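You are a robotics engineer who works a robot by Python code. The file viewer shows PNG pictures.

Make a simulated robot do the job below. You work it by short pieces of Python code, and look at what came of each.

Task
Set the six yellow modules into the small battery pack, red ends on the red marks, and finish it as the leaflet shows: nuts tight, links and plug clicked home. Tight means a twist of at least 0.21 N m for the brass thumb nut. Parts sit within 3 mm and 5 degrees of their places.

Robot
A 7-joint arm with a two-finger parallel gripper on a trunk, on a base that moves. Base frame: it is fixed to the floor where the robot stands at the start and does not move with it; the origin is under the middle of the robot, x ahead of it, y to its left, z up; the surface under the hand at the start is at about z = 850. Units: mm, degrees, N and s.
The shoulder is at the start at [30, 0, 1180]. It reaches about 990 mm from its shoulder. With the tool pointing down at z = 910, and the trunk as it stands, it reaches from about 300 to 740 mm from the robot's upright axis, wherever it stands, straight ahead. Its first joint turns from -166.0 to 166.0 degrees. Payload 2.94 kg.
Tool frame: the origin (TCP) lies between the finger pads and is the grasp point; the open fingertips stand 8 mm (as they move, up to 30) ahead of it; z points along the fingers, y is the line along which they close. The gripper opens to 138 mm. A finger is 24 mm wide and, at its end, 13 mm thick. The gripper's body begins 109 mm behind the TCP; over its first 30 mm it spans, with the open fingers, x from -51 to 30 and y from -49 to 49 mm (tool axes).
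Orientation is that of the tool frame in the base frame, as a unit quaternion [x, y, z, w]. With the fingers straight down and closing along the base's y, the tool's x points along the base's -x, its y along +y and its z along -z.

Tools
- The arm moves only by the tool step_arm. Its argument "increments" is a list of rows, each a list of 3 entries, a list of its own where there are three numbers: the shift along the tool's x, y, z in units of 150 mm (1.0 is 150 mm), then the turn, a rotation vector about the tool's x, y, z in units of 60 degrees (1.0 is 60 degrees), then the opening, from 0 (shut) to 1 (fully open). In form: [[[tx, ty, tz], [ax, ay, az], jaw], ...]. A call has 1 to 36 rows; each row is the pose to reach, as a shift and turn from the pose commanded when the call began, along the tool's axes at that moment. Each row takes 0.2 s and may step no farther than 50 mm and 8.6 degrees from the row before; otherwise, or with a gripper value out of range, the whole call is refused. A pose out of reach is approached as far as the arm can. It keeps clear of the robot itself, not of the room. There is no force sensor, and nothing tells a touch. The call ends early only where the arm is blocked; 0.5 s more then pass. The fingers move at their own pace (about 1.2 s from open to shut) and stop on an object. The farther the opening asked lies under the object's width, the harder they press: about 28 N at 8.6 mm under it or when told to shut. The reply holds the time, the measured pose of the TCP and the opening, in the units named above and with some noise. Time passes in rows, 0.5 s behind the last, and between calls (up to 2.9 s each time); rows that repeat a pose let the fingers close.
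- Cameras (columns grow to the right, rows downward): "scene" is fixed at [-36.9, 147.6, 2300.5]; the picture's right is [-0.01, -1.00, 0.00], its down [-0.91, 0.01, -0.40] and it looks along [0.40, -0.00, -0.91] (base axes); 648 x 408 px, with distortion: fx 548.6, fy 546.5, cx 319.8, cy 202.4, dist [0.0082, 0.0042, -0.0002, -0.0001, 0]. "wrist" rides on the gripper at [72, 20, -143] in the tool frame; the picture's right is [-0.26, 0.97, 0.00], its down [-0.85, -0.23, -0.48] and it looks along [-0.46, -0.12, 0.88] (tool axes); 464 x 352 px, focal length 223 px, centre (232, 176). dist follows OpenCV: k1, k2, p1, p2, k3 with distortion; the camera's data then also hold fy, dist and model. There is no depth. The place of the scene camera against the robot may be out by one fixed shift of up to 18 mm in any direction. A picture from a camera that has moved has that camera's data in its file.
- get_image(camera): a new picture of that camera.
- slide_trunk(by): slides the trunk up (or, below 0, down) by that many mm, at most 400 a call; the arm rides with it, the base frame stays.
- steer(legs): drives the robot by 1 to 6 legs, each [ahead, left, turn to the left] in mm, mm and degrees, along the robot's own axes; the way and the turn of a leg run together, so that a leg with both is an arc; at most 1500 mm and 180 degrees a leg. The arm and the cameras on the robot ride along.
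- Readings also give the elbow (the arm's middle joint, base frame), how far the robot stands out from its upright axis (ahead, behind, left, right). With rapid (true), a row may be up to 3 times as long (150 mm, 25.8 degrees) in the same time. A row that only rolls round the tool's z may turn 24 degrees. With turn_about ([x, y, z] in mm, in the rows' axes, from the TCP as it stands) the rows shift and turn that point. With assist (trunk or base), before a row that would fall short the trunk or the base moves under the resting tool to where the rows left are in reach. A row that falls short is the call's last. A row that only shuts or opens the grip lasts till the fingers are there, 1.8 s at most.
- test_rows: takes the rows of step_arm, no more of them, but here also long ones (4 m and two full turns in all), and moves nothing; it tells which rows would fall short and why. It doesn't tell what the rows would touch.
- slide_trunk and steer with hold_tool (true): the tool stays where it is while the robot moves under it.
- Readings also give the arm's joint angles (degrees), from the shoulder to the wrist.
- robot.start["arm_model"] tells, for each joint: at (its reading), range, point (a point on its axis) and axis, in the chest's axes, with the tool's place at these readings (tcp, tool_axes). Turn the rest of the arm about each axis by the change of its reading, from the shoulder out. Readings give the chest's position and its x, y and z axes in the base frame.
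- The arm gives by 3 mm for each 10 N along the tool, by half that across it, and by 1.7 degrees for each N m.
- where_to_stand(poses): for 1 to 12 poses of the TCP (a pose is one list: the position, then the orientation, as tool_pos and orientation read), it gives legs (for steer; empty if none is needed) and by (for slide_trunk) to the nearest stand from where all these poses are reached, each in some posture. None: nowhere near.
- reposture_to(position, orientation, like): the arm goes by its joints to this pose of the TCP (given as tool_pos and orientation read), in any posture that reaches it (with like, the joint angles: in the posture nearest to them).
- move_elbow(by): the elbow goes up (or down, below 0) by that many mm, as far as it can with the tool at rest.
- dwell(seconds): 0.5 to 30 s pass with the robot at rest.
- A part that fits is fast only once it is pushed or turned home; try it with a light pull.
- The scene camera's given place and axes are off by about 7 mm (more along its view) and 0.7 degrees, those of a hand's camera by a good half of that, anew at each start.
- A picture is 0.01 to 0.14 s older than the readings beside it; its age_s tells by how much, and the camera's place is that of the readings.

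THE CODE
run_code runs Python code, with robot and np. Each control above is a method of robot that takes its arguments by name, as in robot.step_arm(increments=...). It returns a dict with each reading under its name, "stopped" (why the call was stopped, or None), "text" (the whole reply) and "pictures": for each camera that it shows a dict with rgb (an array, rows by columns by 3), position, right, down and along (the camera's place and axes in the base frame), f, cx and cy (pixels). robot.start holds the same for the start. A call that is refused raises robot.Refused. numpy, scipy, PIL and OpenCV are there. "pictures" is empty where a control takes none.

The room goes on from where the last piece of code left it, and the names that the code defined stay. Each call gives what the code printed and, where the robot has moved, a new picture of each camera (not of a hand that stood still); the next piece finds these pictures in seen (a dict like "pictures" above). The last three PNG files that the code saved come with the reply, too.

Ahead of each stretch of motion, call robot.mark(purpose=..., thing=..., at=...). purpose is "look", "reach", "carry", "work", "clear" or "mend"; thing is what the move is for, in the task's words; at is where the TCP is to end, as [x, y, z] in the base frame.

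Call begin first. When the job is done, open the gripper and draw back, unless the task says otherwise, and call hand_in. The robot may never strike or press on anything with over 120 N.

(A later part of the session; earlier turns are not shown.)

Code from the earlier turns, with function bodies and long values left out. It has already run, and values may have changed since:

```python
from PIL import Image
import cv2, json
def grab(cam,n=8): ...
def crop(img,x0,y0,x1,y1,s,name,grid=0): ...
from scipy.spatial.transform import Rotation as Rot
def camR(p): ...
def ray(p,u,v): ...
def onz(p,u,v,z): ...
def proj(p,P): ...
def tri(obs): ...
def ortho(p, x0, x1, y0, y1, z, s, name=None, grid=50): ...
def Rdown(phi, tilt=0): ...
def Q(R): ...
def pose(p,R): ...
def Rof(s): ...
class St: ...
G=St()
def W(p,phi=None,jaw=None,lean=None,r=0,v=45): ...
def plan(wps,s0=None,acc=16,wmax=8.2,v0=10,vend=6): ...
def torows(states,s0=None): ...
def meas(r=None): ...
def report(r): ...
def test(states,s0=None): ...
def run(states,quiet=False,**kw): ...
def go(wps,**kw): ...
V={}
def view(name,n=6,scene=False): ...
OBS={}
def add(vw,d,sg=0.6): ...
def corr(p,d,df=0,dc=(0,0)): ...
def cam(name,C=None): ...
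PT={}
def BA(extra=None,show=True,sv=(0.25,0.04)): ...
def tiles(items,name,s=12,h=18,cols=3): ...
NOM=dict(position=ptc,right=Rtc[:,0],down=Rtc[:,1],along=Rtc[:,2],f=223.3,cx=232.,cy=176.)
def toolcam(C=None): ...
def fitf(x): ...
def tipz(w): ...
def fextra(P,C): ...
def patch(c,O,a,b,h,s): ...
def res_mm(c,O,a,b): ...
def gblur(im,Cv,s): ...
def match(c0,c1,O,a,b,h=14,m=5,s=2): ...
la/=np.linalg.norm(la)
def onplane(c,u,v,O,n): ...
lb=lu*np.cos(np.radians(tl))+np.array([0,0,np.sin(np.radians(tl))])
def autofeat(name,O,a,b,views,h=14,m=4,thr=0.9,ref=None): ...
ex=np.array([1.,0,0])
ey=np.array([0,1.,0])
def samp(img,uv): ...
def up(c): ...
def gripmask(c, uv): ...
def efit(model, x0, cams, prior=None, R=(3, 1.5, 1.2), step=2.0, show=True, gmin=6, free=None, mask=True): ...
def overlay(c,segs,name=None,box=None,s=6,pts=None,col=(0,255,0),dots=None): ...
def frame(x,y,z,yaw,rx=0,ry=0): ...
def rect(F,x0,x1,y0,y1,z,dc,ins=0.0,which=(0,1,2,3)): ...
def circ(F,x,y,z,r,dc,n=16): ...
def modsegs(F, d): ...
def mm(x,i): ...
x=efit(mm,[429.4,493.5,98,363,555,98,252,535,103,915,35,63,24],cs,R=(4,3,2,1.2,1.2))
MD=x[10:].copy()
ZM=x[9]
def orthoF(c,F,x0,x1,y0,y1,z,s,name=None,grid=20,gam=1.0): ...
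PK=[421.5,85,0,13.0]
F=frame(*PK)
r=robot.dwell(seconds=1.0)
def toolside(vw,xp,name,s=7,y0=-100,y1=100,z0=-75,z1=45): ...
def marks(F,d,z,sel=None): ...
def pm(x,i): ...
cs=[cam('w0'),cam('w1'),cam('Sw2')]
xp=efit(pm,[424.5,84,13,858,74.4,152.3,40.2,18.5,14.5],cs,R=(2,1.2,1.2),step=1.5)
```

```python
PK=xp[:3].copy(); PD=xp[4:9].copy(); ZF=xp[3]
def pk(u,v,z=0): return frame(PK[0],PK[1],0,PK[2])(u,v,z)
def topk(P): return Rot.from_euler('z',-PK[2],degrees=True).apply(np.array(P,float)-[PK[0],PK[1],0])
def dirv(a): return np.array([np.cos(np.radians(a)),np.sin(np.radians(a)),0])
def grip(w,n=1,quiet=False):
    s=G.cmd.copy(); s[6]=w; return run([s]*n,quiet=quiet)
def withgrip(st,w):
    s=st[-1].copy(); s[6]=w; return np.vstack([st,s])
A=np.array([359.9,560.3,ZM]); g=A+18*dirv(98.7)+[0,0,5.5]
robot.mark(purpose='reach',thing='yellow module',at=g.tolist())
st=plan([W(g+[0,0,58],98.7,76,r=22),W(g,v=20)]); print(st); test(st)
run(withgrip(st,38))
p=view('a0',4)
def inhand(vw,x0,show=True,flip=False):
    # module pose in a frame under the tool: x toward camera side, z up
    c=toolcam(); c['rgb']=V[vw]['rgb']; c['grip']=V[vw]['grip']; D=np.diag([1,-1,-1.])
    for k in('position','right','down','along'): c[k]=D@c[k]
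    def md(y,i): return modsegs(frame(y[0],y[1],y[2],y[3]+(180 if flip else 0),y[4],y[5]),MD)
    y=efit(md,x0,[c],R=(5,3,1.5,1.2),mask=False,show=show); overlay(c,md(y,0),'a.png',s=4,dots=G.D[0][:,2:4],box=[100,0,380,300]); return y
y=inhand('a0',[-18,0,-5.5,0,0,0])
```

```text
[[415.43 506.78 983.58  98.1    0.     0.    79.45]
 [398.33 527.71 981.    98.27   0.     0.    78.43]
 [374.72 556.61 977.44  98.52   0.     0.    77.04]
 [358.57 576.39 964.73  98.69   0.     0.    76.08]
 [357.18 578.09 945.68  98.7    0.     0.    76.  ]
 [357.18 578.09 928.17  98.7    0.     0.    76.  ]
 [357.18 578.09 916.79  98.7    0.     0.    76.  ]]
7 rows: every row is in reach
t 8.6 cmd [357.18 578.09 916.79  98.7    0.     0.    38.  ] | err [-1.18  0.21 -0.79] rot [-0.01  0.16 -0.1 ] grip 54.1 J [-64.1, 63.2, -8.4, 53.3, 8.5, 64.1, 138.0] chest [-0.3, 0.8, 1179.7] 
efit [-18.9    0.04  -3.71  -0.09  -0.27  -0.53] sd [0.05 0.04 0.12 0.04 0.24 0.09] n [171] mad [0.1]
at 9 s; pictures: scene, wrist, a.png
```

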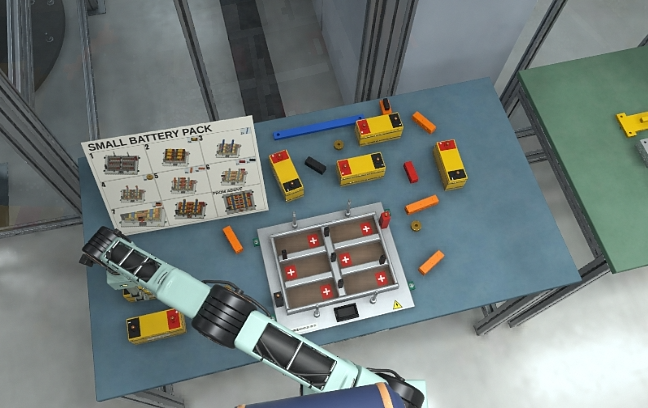

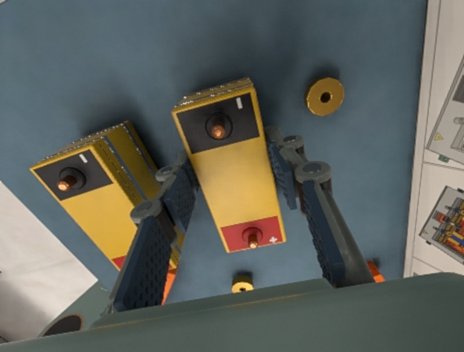

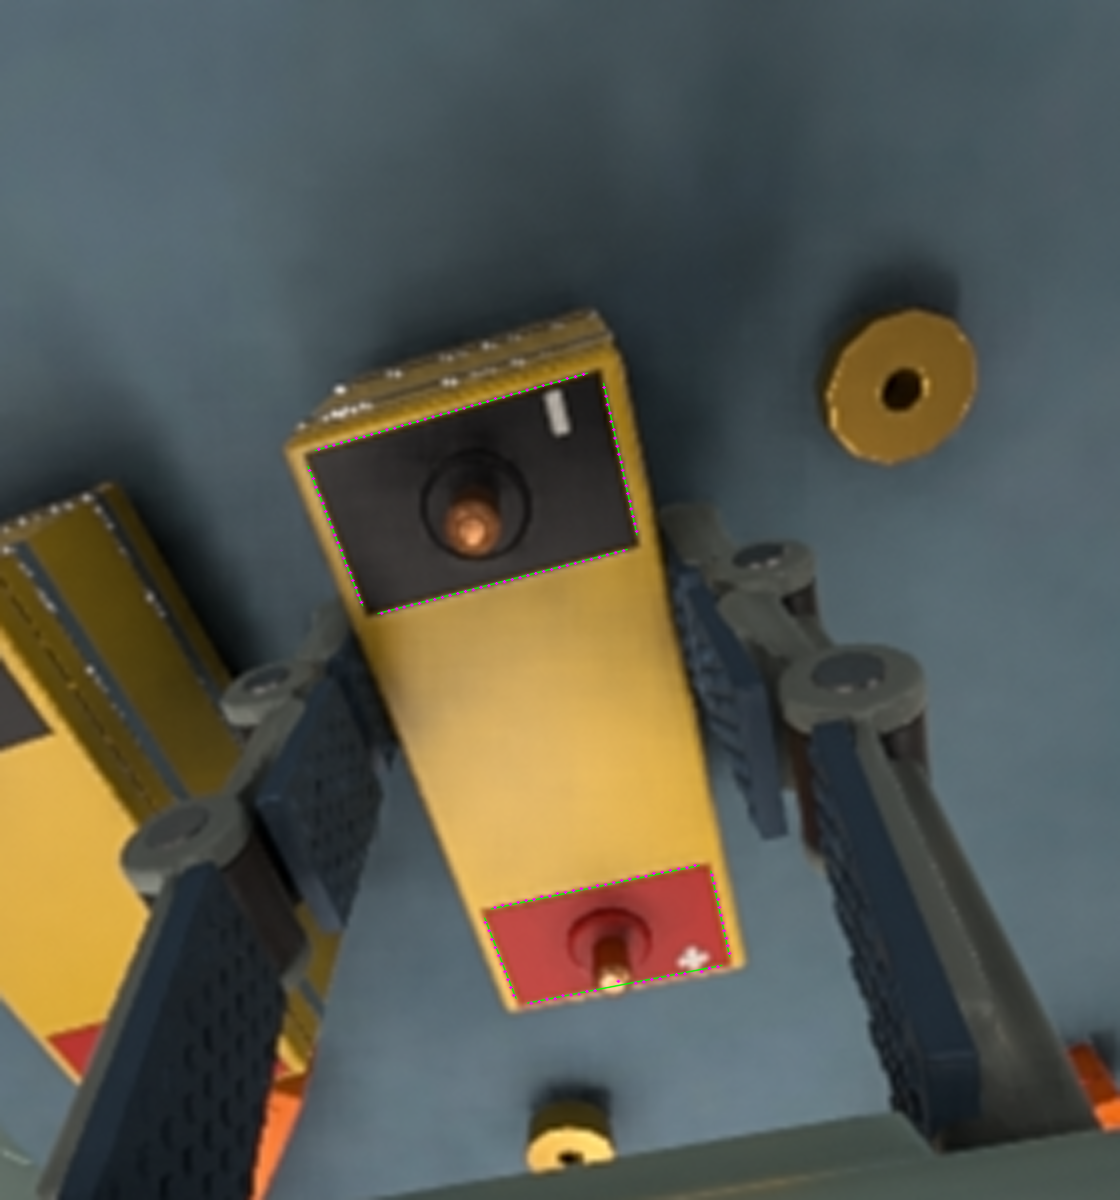

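```python
PHI=PK[2]+90
def pocket(iu,iv,z=0): return pk(iu*PD[0],iv*PD[1]/2,z)
T=pocket(1,1)+18.9*dirv(PHI)
robot.mark(purpose='carry',thing='yellow module',at=[T[0],T[1],922])
c=G.cmd[:3]
st=plan([W([c[0],c[1],1040],r=70),W([T[0],T[1],1040],PHI,r=25),W([T[0],T[1],1020])]); print(st); test(st)
run(st)
p=view('a1',6,True)
y=inhand('a1',y)
crop(p['rgb'],0,0,464,352,3.2,'b.png',20)
```

```text
[[ 357.18  578.09  933.45   98.7     0.      0.     38.  ]
 [ 357.18  578.09  964.49   98.7     0.      0.     38.  ]
 [ 359.01  572.08 1005.66   98.77    0.      0.     38.  ]
 [ 367.74  543.54 1034.45   99.09    0.      0.     38.  ]
 [ 380.03  503.38 1040.     99.53    0.      0.     38.  ]
 [ 392.5   462.59 1040.     99.99    0.      0.     38.  ]
 [ 404.97  421.81 1040.    100.45    0.      0.     38.  ]
 [ 417.45  381.02 1040.    100.9     0.      0.     38.  ]
 [ 429.92  340.23 1040.    101.36    0.      0.     38.  ]
 [ 442.39  299.45 1040.    101.81    0.      0.     38.  ]
 [ 454.86  258.66 1040.    102.27    0.      0.     38.  ]
 [ 466.65  220.13 1040.    102.7     0.      0.     38.  ]
 [ 473.98  196.15 1032.27  102.97    0.      0.     38.  ]
 [ 474.85  193.31 1020.    103.      0.      0.     38.  ]]
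14 rows: every row is in reach
t 12.0 cmd [ 474.85  193.31 1020.    103.      0.      0.     38.  ] | err [-0.05 -1.41  0.8 ] rot [0.07 0.09 0.08] grip 54.1 J [-34.0, 27.0, -13.6, 102.6, 8.0, 51.4, 93.8] chest [0.7, -0.6, 1179.8] 
efit [-19.     0.04  -3.9   -0.12  -0.3   -0.81] sd [0.05 0.04 0.11 0.04 0.23 0.09] n [168] mad [0.07]
at 12 s; pictures: scene, wrist, a.png, b.png
```

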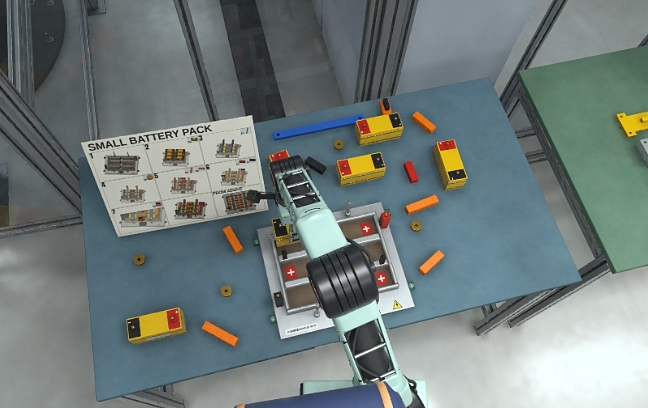

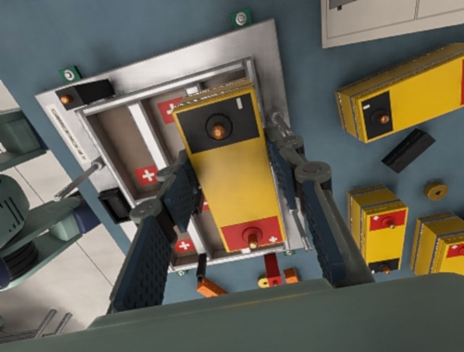

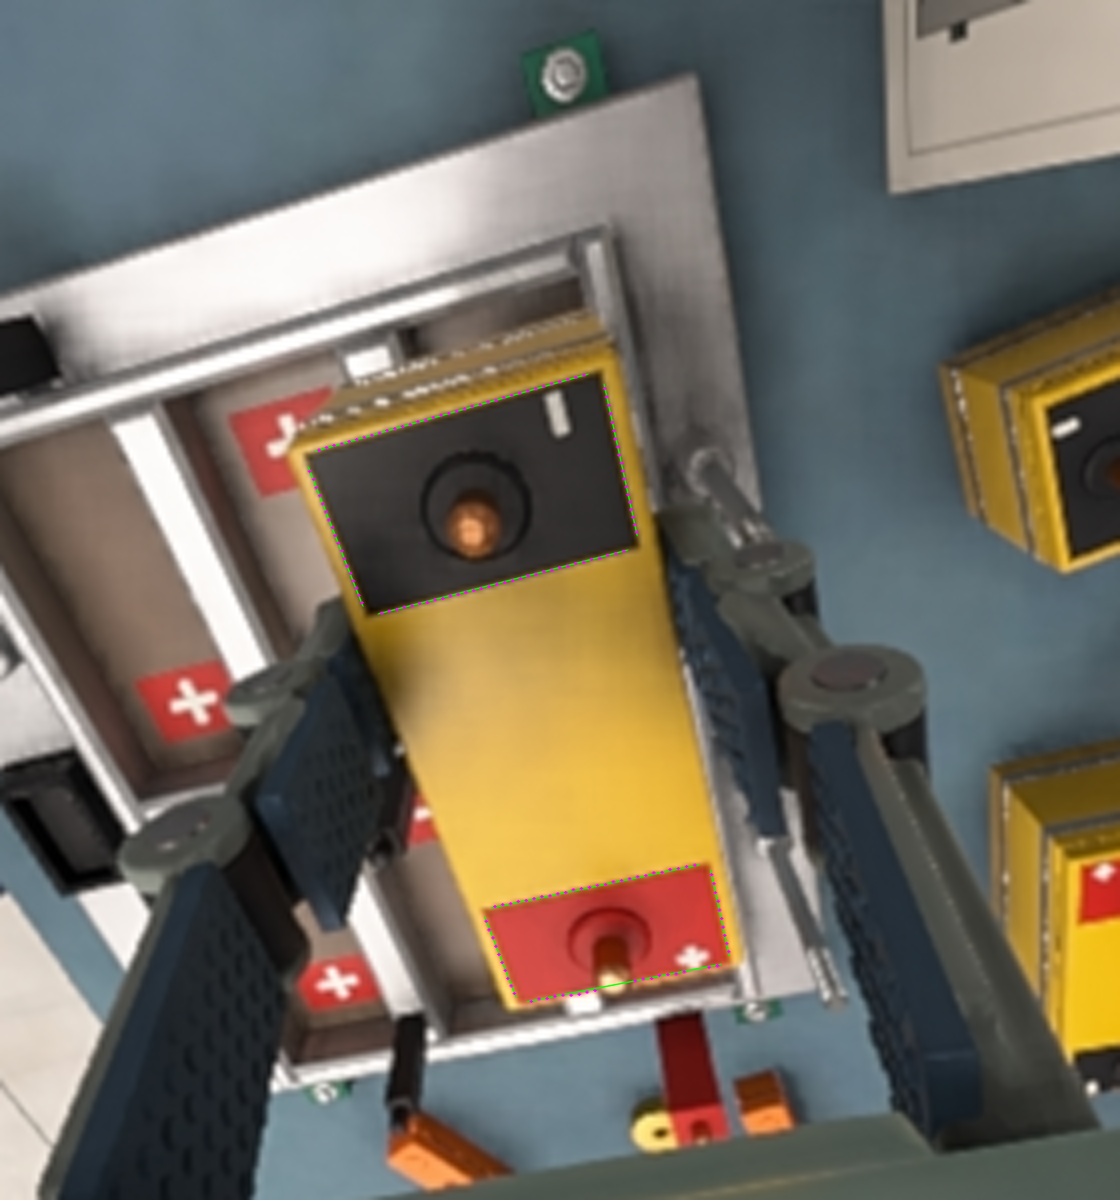

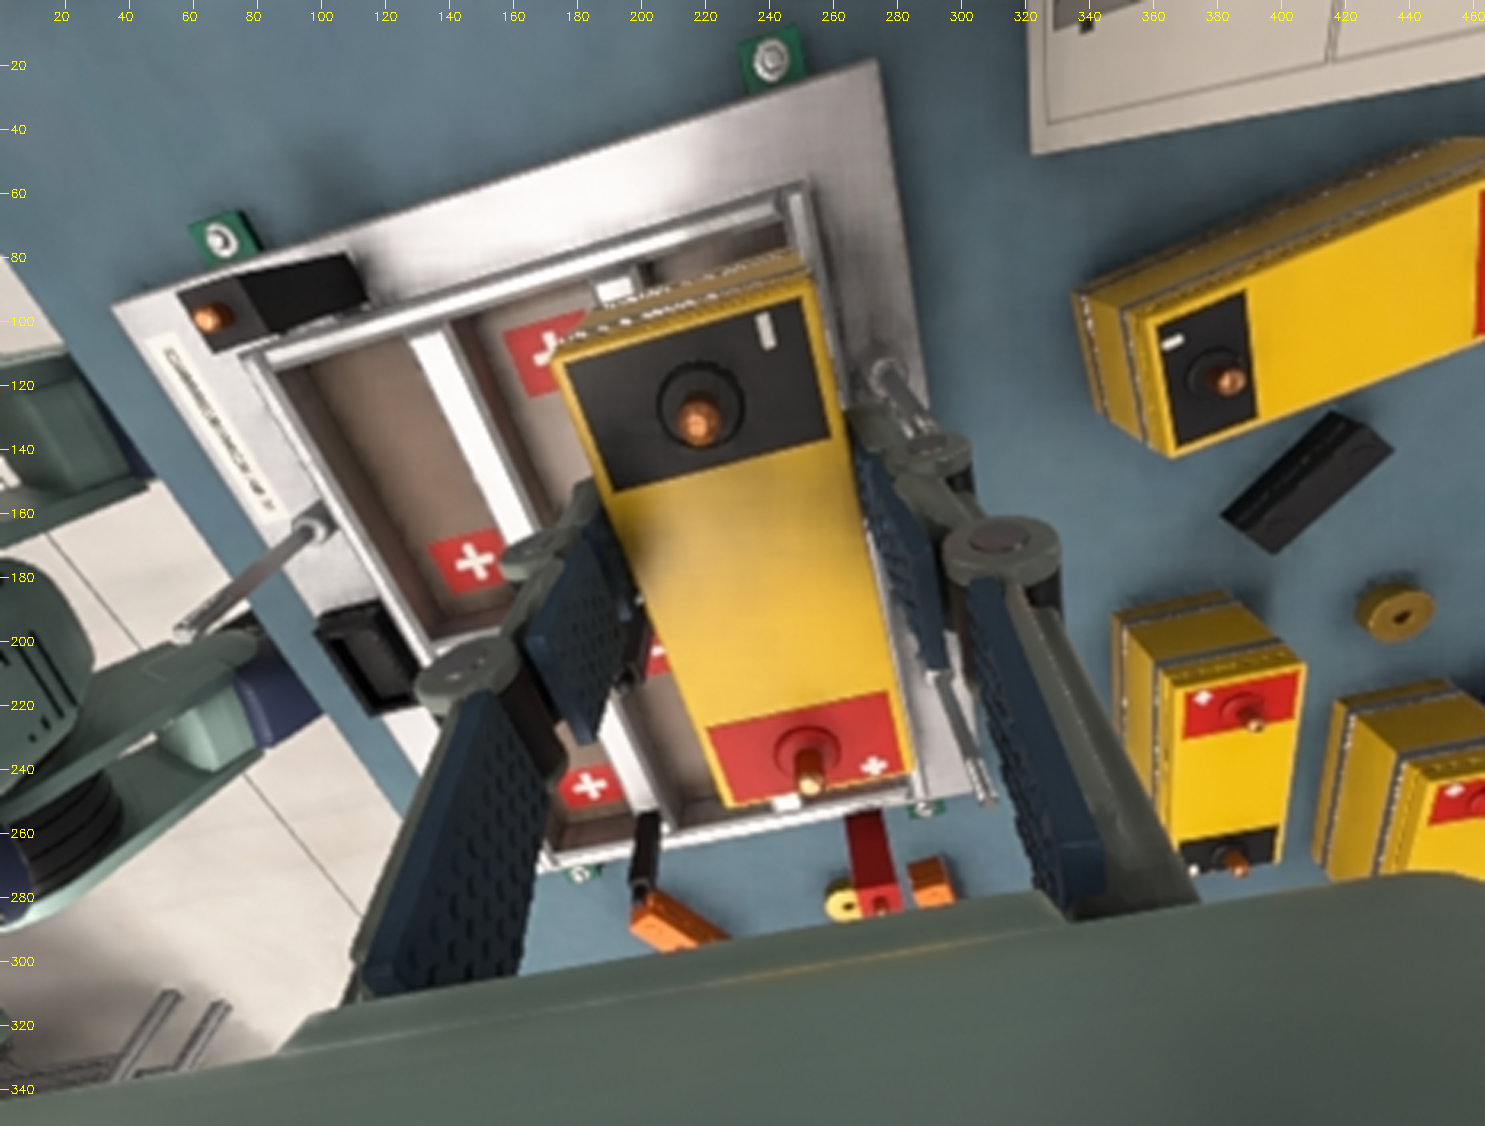

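```python
def addview(vw,names,thr=0.85,m=4):
    got=[]
    for k in names:
        if k not in PT or k not in OBS: continue
        a,b=(la,lb) if k[0]=='L' else (ex,ey); h=10 if k[0]=='g' else 14
        c1=cam(vw); O=PT[k]
        if (O-c1['position'])@c1['along']<30 or gripmask(c1,proj(c1,O))[0]: continue
        refs=sorted([v for v in OBS[k] if v!=vw],key=lambda v:np.trace(res_mm(cam(v),O,a,b)))
        for r0 in refs[:2]:
            c0=cam(r0); O0=onplane(c0,*OBS[k][r0][:2],O,np.cross(a,b))
            q=match(c0,c1,O0,a,b,h,m)
            if q and q[1]>thr: OBS[k][vw]=(*proj(c1,q[0])[0],0.3); got.append(k); break
    return got
print(addview('a0',list(PT))); print(addview('a1',list(PT)))
add('a1',dict(cNL=(34.2,95),cFL=(273.7,17.7),lBR=(321.8,47.7),postB=(65,98.6),nut3=(437.6,191.7)),0.5)
add('a0',dict(nut2=(325,97)),0.4)
BA(fextra,sv=(0.5,0.06))
for k in PT:
    if k[0]!='L': print(k,PT[k],topk(PT[k]))
def plate(F,d):
    u0,u1,hv,z=d; return rect(F,u0,u1,-hv,hv,z,np.array([1,.8,.7]),4)
def pm(x,i): F=frame(x[0],x[1],0,x[2]); return marks(F,x[4:9],x[3])+plate(F,x[9:13])
cs=[cam('w0'),cam('w1'),cam('Sw2'),cam('a1')]
xp=efit(pm,np.r_[xp[:9],-167,145,181,854],cs,R=(2,1.2,1.2),step=2)
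overlay(cs[3],pm(xp,3),'b.png',s=4.5,dots=G.D[3][:,2:4])
F=frame(*xp[:2],0,xp[2]); orthoF(cam('a1'),F,-130,160,-20,200,880,5,'a.png',10)
```

```text
['L7_0', 'L8_0']
['mNL', 'cNL', 'lBR', 'gNL']
he [-0.22  2.48  7.92 -0.31  0.22  0.05] +- [0.41 0.36 0.58 0.11 0.12 0.09]
sc [-1.53  7.31 15.45  0.43  1.05  0.05] +- [4.33 5.31 2.58 0.2  0.17 0.1 ] df 0.12 [-0.23 -0.17]
S rms 0.14 [] 
a0 rms 0.10 [] [-0.18 -0.18  0.13  0.01 -0.01 -0.01]
a1 rms 0.23 [] [-0.02  0.31  0.25 -0.02 -0.   -0.01]
w0 rms 0.17 [] [ 0.38  0.31 -0.13 -0.06  0.05 -0.06]
w1 rms 0.15 [] [ 0.28 -0.11 -0.07  0.04  0.01  0.07]
w2 rms 0.12 [] [-0.13  0.32  0.15 -0.01 -0.02  0.02]
mNL [343.93 104.22 860.55] [-73.55  37.81 860.55]
mNR [378.99 -44.75 859.83] [ -72.89 -115.22  859.83]
mFL [489.02 137.56 860.11] [ 75.33  37.67 860.11]
mMR [432.04  50.47 862.21] [  0.22 -34.37 862.21]
nut1 [347.99 369.   863.69] [-10.03 294.9  863.69]
nut2 [436.89 607.13 866.3 ] [130.15 506.93 866.3 ]
nut3 [796.21  58.35 859.66] [ 356.83 -108.61  859.66]
cNL [221.66 223.42 856.22] [-165.87  181.46  856.22]
cNR [ 303.19 -128.39  854.95] [-165.56 -179.67  854.95]
cFL [524.91 294.23 856.48] [145.53 182.25 856.48]
lBL [505.41 674.37 856.8 ] [212.04 557.03 856.8 ]
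lBR [583.91 263.41 854.29] [196.1  138.95 854.29]
barL [831.5  240.2  859.38] [432.11  60.64 859.38]
Am [422.66 540.64 924.86] [101.33 445.34 924.86]
postB [315.51 228.39 934.4 ] [-73.3 165.2 934.4]
mFR [523.37 -10.7  860.6 ] [  75.46 -114.52  860.6 ]
Ap [436.41 446.26 921.  ] [ 93.5  350.29 921.  ]
A2p [373.12 508.55 933.52] [ 45.84 425.22 933.52]
A2m [357.13 603.79 926.57] [ 51.69 521.62 926.57]
Bp [264.08 488.21 922.81] [-64.98 429.92 922.81]
gFL [488.65 295.39 855.7 ] [110.47 191.54 855.7 ]
gNL [273.84 244.82 855.71] [-110.21  190.58  855.71]
efit [ 424.67   85.31   13.11  859.56   73.9   151.89   40.05   18.1    14.09 -166.62  145.35  180.44  856.62] sd [0.08 0.06 0.02 0.17 0.11 0.13 0.06 0.08 0.06 0.11 0.12 0.06 0.12] n [247, 143, 227, 139] mad [0.11, 0.18, 0.11, 0.18]
at 12 s; pictures: b.png, a.png
```

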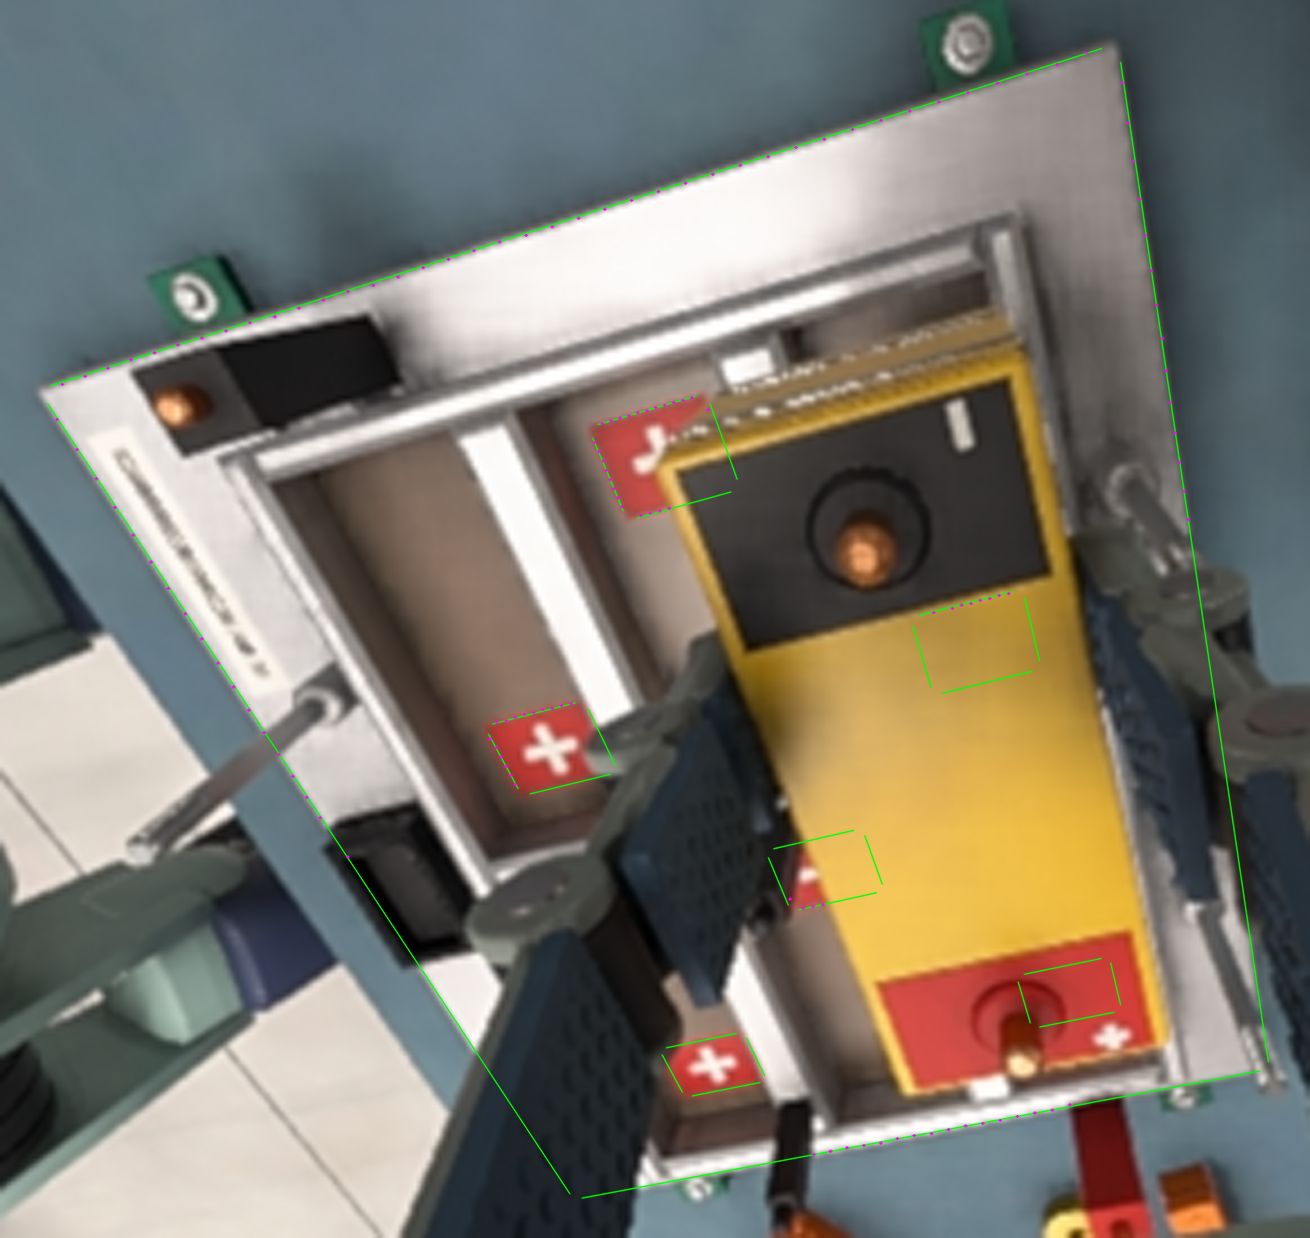

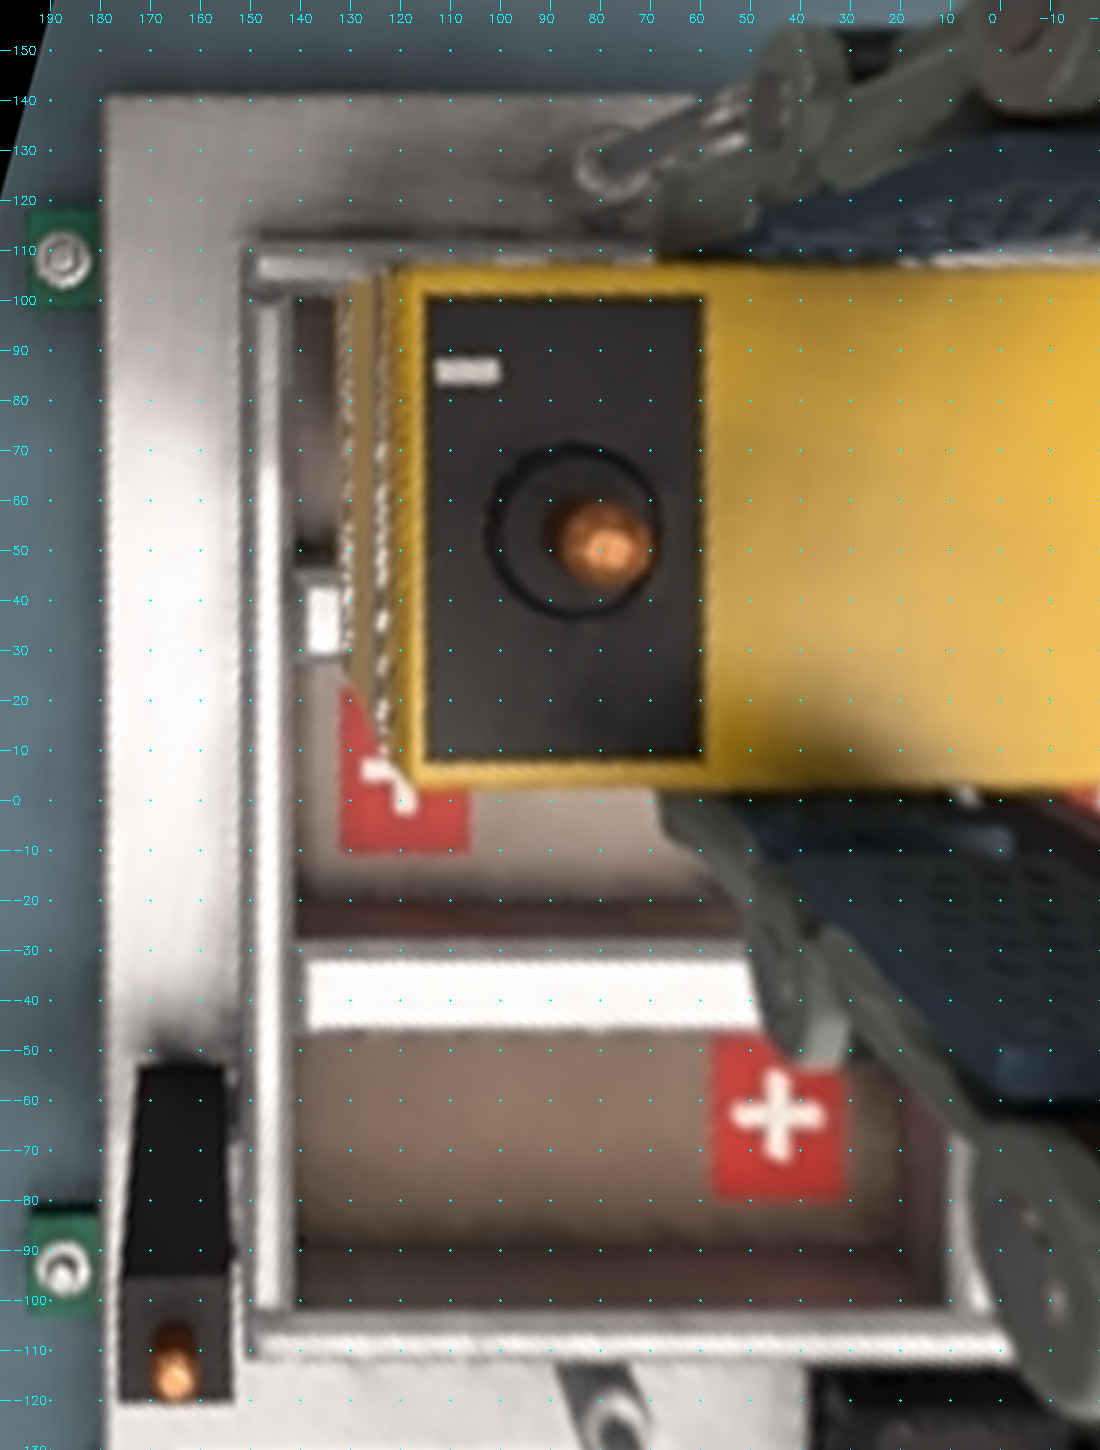

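```python
PK=xp[:3].copy(); PD=np.array([74,152,40,xp[7],xp[8]]); ZF=xp[3]; PL=xp[9:13].copy(); PHI=PK[2]+90
def tcp_from_cam(c,tc=None):
    tc=tc or toolcam(); R=camR(c)@camR(tc).T; return c['position']-R@tc['position'],R
def rerr(R,s): return np.degrees(Rot.from_matrix(R@Rof(s).T).as_rotvec())
for k in('w0','w1','w2','a0','a1'):
    p=V[k]; a,Ra=tcp_from_cam(p,NOM); b,Rb=tcp_from_cam(cam(k))
    print(k,'read',p['tp']-p['cmd'][:3],rerr(p['tR'],p['cmd']),'cam',a-p['cmd'][:3],rerr(Ra,p['cmd']),'BA',b-p['cmd'][:3],rerr(Rb,p['cmd']))
```

```text
w0 read [0.1 0.4 0.1] [0. 0. 0.] cam [-0.78 -0.87 -0.1 ] [ 0.03  0.07 -0.04] BA [-0.31 -0.47  0.24] [0.03 0.01 0.04]
w1 read [-1.1  0.3  0.1] [-0.09  0.14  0.04] cam [-0.34 -1.2   0.81] [-0.14  0.21  0.11] BA [-0.31 -0.82  0.77] [-0.09  0.22  0.05]
w2 read [ 0.2  0.9 -1.1] [0.06 0.25 0.19] cam [ 0.77  0.79 -0.32] [-0.04  0.18  0.16] BA [ 0.53  0.44 -0.29] [-0.04  0.19  0.13]
a0 read [-1.18  0.21 -0.79] [-0.01  0.16 -0.1 ] cam [ 0.55 -0.3  -0.6 ] [-0.04  0.2  -0.  ] BA [ 0.35 -0.16 -0.81] [-0.03  0.21  0.  ]
a1 read [-0.05 -1.41  0.8 ] [0.07 0.09 0.08] cam [-0.57 -0.39  0.57] [0.11 0.27 0.19] BA [-0.62 -0.82  0.52] [0.1  0.28 0.2 ]
at 12 s; pictures: none, as the robot has not moved
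```

```python
T=pocket(1,1)+18.5*dirv(PHI)+[0.3,0.4,0]
st=plan([W([T[0],T[1],990],PHI,r=10),W([T[0],T[1],955],v=25),W([T[0],T[1],923.2],v=9)],vend=4); print(st)
run(st)
p=view('a2',4)
y=inhand('a2',y)
def modworld(vw,x0,show=True,mask=True,R=(4,2,1.2,1.2),six=False):
    c=cam(vw); x0=np.r_[x0,np.zeros(6-len(x0))]
    return efit(lambda y,i:modsegs(frame(*y),MD),x0,[c],R=R,free=range(6) if six else range(4),show=show,mask=mask)
q=modworld('a2',[*pocket(1,1)[:2],920,PHI],mask=False,six=True); print(topk(q[:3]))
```

```text
[[ 475.27  194.   1003.08  103.06    0.      0.     38.  ]
 [ 475.6   194.53  976.34  103.11    0.      0.     38.  ]
 [ 475.6   194.53  957.3   103.11    0.      0.     38.  ]
 [ 475.6   194.53  948.31  103.11    0.      0.     38.  ]
 [ 475.6   194.53  939.68  103.11    0.      0.     38.  ]
 [ 475.6   194.53  931.05  103.11    0.      0.     38.  ]
 [ 475.6   194.53  923.2   103.11    0.      0.     38.  ]]
t 13.7 cmd [475.6  194.53 923.2  103.11   0.     0.    38.  ] | err [0.   0.47 6.3 ] rot [-0.04  0.32  0.05] grip 54.1 J [-32.5, 36.9, -11.5, 104.5, 10.8, 40.0, 91.8] chest [0.3, -0.7, 1180.1] 
efit [-18.88   0.03  -3.78  -0.09  -0.46  -0.45] sd [0.05 0.04 0.11 0.04 0.24 0.09] n [172] mad [0.08]
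efit [481.12 176.08 924.65 103.06  -0.1   -0.51] sd [0.03 0.05 0.11 0.04 0.24 0.09] n [172] mad [0.08]
[ 75.58  75.59 924.65]
at 14 s; pictures: scene, wrist, a.png
```

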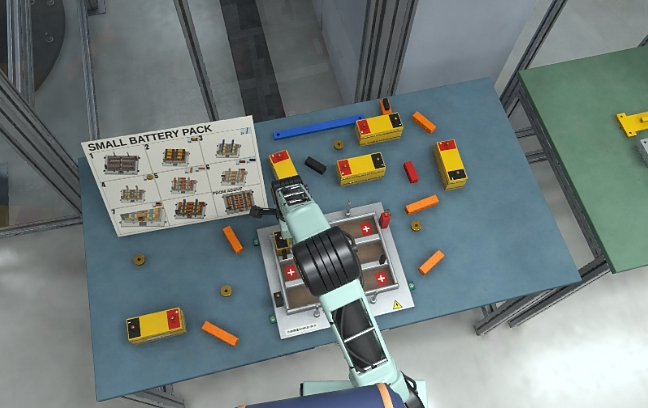

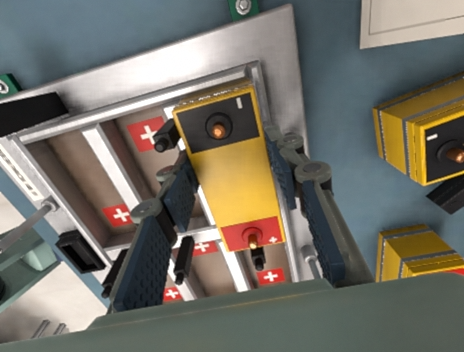

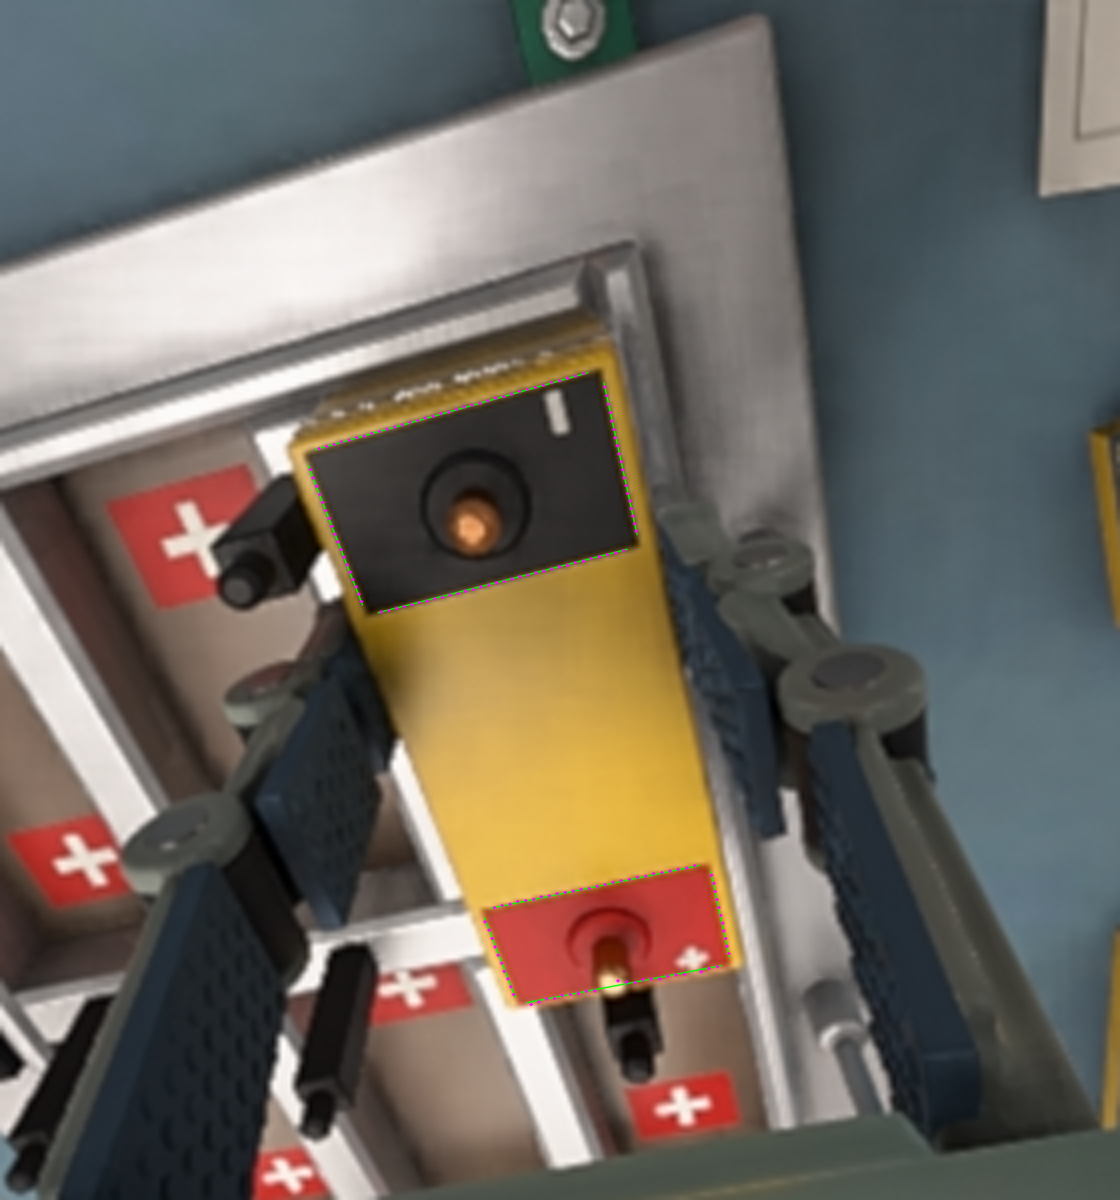

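```python
qb=modworld('a0',[253.3,535.6,912,102.7])
qb2=modworld('w2c',[253.3,535.6,912,102.7])
qc=modworld('a1',[655,215,912,199],R=(12,8,4,2,1.2)); 
def box(F,hx,hy,h):
    s=rect(F,-hx,hx,-hy,hy,0,None)+rect(F,-hx,hx,-hy,hy,-h,None)
    return s+[(F(a,b,0),F(a,b,-h),None) for a in(-hx,hx) for b in(-hy,hy)]
overlay(cam('w2c'),box(frame(*qb2[:4]),65,27,64),'a.png',s=6)
overlay(cam('a1'),box(frame(*qc[:4]),65,27,64)+modsegs(frame(*qc[:4]),MD),'b.png',s=7)
```

```text
efit [254.29 534.33 912.21 102.75   0.     0.  ] sd [0.21 0.1  0.2  0.13] n [86] mad [0.03]
efit [253.64 535.34 911.51 102.68   0.     0.  ] sd [0.14 0.04 0.16 0.06] n [100] mad [0.06]
efit [726.49 193.25 793.68 202.32   0.     0.  ] sd [0.67 0.29 1.23 0.21] n [29] mad [0.11]
at 14 s; pictures: a.png, b.png
```

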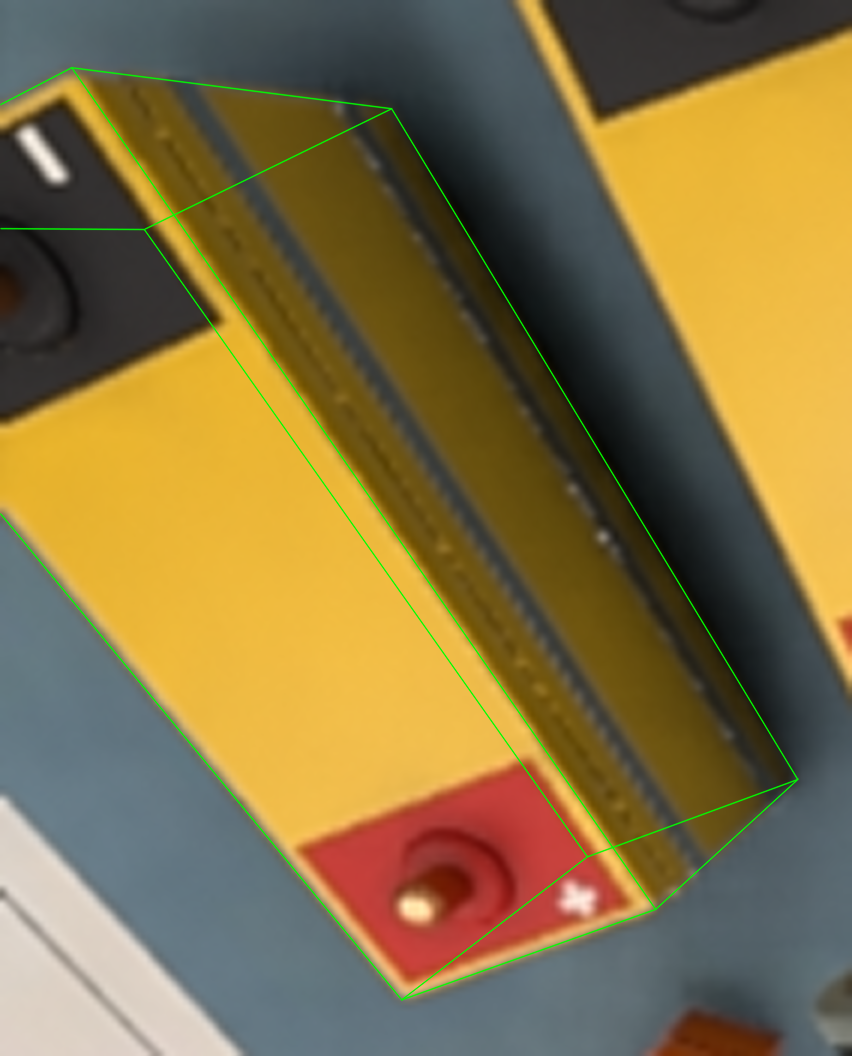

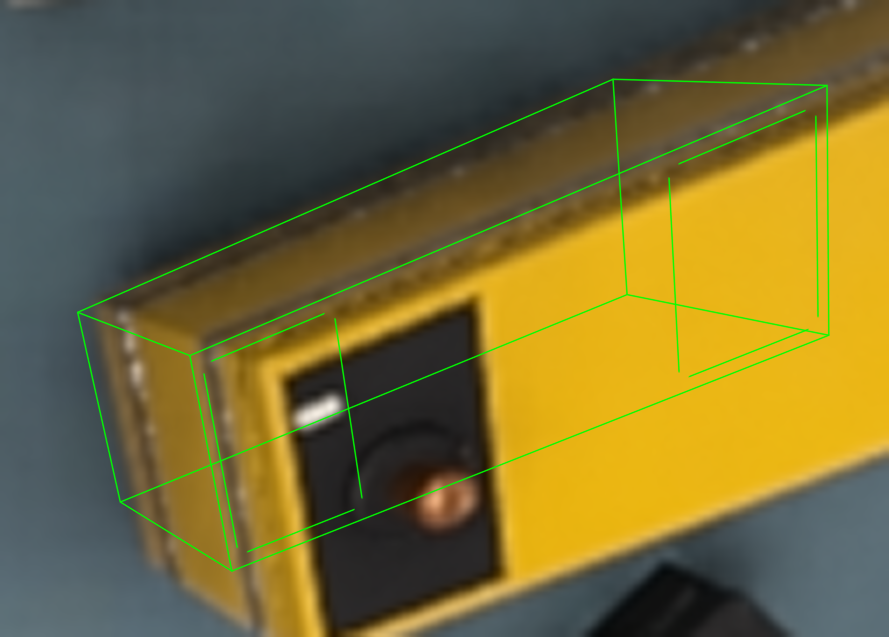

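```python
ZM=912.0; ZT=848.0
def modscene(name,pr,pb,vw):
    c=cam(vw); a=onz(c,*pr,ZM+8); b=onz(c,*pb,ZM+8); m=(a+b)/2; yaw=np.degrees(np.arctan2(*(b-a)[[1,0]]))
    print(name,end=' '); return efit(lambda y,i:modsegs(frame(y[0],y[1],ZM,y[2]),MD),[m[0],m[1],yaw],[c],R=(2,1.2,1.2),step=1.2)
MOD={}
for n,pr,pb in[('B',(171.8,317.5),(132.5,326.5)),('C',(279,154.8),(291.3,182.6)),('D',(344.6,165.5),(377.4,158.4)),('E',(363.8,124.6),(395.3,117.8)),('F',(447,143.5),(457.7,172))]:
    MOD[n]=modscene(n,pr,pb,'Sw2c')
def release(w,dz=0,n=2):
    s=G.cmd.copy(); s[6]=w; s[2]+=dz; return [s]*n,s
B=np.array([253.8,535.2,ZM]); g=B+18*dirv(102.7)+[0,0,5]
robot.mark(purpose='clear',thing='yellow module',at=[475.6,194.5,1000])
rows,s=release(62,5.5,2)
run(rows+list(plan([W([s[0],s[1],985],v=30)],s0=s,vend=14)))
robot.mark(purpose='reach',thing='yellow module',at=g.tolist())
c=G.cmd[:3]
st=plan([W([c[0]-10,c[1]+10,1005],r=25),W([g[0]+15,g[1]-20,1000],102.7,76,r=35),W(g+[0,0,52])]); test(st)
run(st); view('b0',4,True)
q=modworld('b0',[*B,102.7]); q=modworld('Sb0',[*pocket(1,1)[:2],924,PHI],R=(2,1.2,1.2)); print(topk(q[:3]))
```

```text
B efit [253.41 535.26 102.69] sd [0.15 0.12 0.17] n [88] mad [0.11]
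C efit [ 679.94  213.54 -157.98] sd [0.17 0.21 0.24] n [70] mad [0.13]
D efit [699.78   0.1  -77.08] sd [0.22 0.17 0.24] n [71] mad [0.14]
E efit [834.74 -60.2  -76.54] sd [0.26 0.18 0.28] n [63] mad [0.14]
F efit [ 712.86 -259.75 -169.17] sd [0.17 0.24 0.26] n [71] mad [0.16]
t 15.2 cmd [475.6  194.53 985.   103.11   0.     0.    62.  ] | err [-0.7   0.17  1.5 ] rot [-0.07 -0.09 -0.04] grip 61.7 J [-33.9, 30.6, -13.1, 103.8, 9.1, 46.7, 93.2] chest [0.8, -0.4, 1179.8] 
12 rows: every row is in reach
t 18.0 cmd [249.84 552.76 969.   102.7    0.     0.    76.  ] | err [ 1.16 -0.76  1.2 ] rot [ 0.11 -0.23  0.21] grip 75.1 J [-73.5, 46.3, -8.4, 77.4, 7.0, 56.7, 140.8] chest [0.8, -0.6, 1179.8] 
efit [253.14 534.49 910.15 102.73   0.     0.  ] sd [0.05 0.05 0.13 0.05] n [137] mad [0.06]
efit [484.53 176.48 912.62 103.11   0.     0.  ] sd [1.71 0.2  4.47 0.25] n [44] mad [0.09]
[ 78.99  75.21 912.62]
at 18 s; pictures: scene, wrist
```

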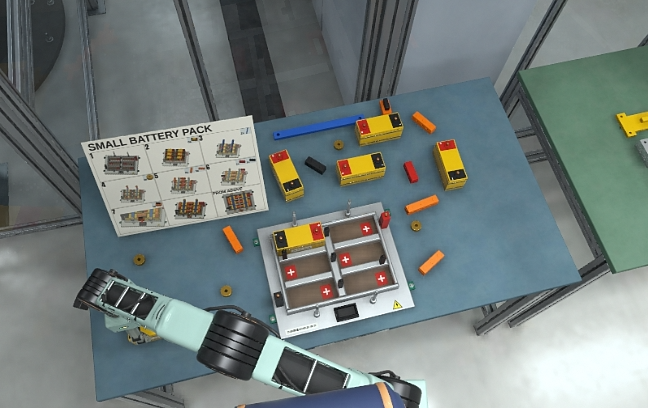

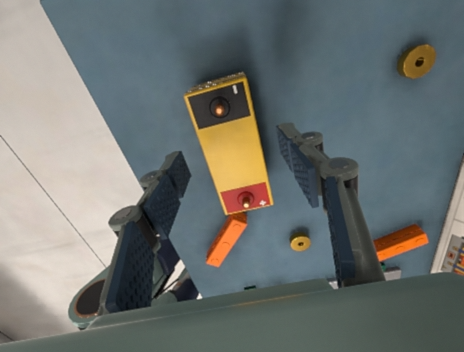

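```python
def packfit(vw,free=(0,1,2,3),show=True,usemarks=True,R=(3,1.5,1.2),x0=None,sel=None):
    c=cam(vw)
    def md(x,i):
        F=frame(x[0],x[1],x[3],x[2]); return (marks(F,PD,ZF,sel) if usemarks else [])+plate(F,PL)
    return efit(md,[*PK,0] if x0 is None else x0,[c],free=free,show=show,R=R)
xx=packfit('a2'); print('pack shift in a2',topk([xx[0],xx[1],xx[3]]))
qa=modworld('a2',[*pocket(1,1)[:2],920,PHI],mask=False,show=False); print('module rel. pack',topk(qa[:3])-topk([xx[0],xx[1],xx[3]]))
g=np.array([253.4,534.8,917])+18*dirv(102.7)
run(withgrip(plan([W(g,102.7,v=22)]),40))
view('b1',3); y=inhand('b1',[-18,0,-4,0,0,0])
T=pocket(-1,1)-y[0]*dirv(PHI)
robot.mark(purpose='carry',thing='yellow module',at=[T[0],T[1],928])
c=G.cmd[:3]
st=plan([W([c[0],c[1],1030],r=60),W([T[0],T[1],1030],PHI,r=30),W([T[0],T[1],968])]); test(st); print(st)
```

```text
efit [425.39  84.31  13.11   0.13] sd [0.08 0.05 0.03 0.1 ] n [136] mad [0.28]
pack shift in a2 [ 0.48 -1.14  0.13]
module rel. pack [ 75.06  76.58 924.11]
t 19.7 cmd [249.44 552.36 917.   102.7    0.     0.    40.  ] | err [-0.34 -0.96 -0.6 ] rot [ 0.18 -0.14 -0.2 ] grip 54.3 J [-73.4, 50.8, -8.1, 78.5, 7.9, 51.1, 140.9] chest [0.8, -0.5, 1179.8] 
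efit [-17.85  -0.22  -4.29   0.15   0.07  -0.3 ] sd [0.05 0.04 0.11 0.04 0.25 0.09] n [170] mad [0.11]
14 rows: every row is in reach
[[ 249.44  552.36  934.91  102.7     0.      0.     40.  ]
 [ 249.44  552.36  968.71  102.7     0.      0.     40.  ]
 [ 251.77  541.2  1010.91  102.71    0.      0.     40.  ]
 [ 259.8   502.72 1029.61  102.75    0.      0.     40.  ]
 [ 268.95  458.84 1030.    102.8     0.      0.     40.  ]
 [ 278.11  414.94 1030.    102.84    0.      0.     40.  ]
 [ 287.26  371.04 1030.    102.89    0.      0.     40.  ]
 [ 296.42  327.15 1030.    102.94    0.      0.     40.  ]
 [ 305.58  283.25 1030.    102.98    0.      0.     40.  ]
 [ 314.73  239.35 1030.    103.03    0.      0.     40.  ]
 [ 323.89  195.46 1030.    103.08    0.      0.     40.  ]
 [ 331.01  161.31 1011.61  103.11    0.      0.     40.  ]
 [ 331.3   159.92  981.92  103.11    0.      0.     40.  ]
 [ 331.3   159.92  968.    103.11    0.      0.     40.  ]]
at 20 s; pictures: scene, wrist, a.png
```

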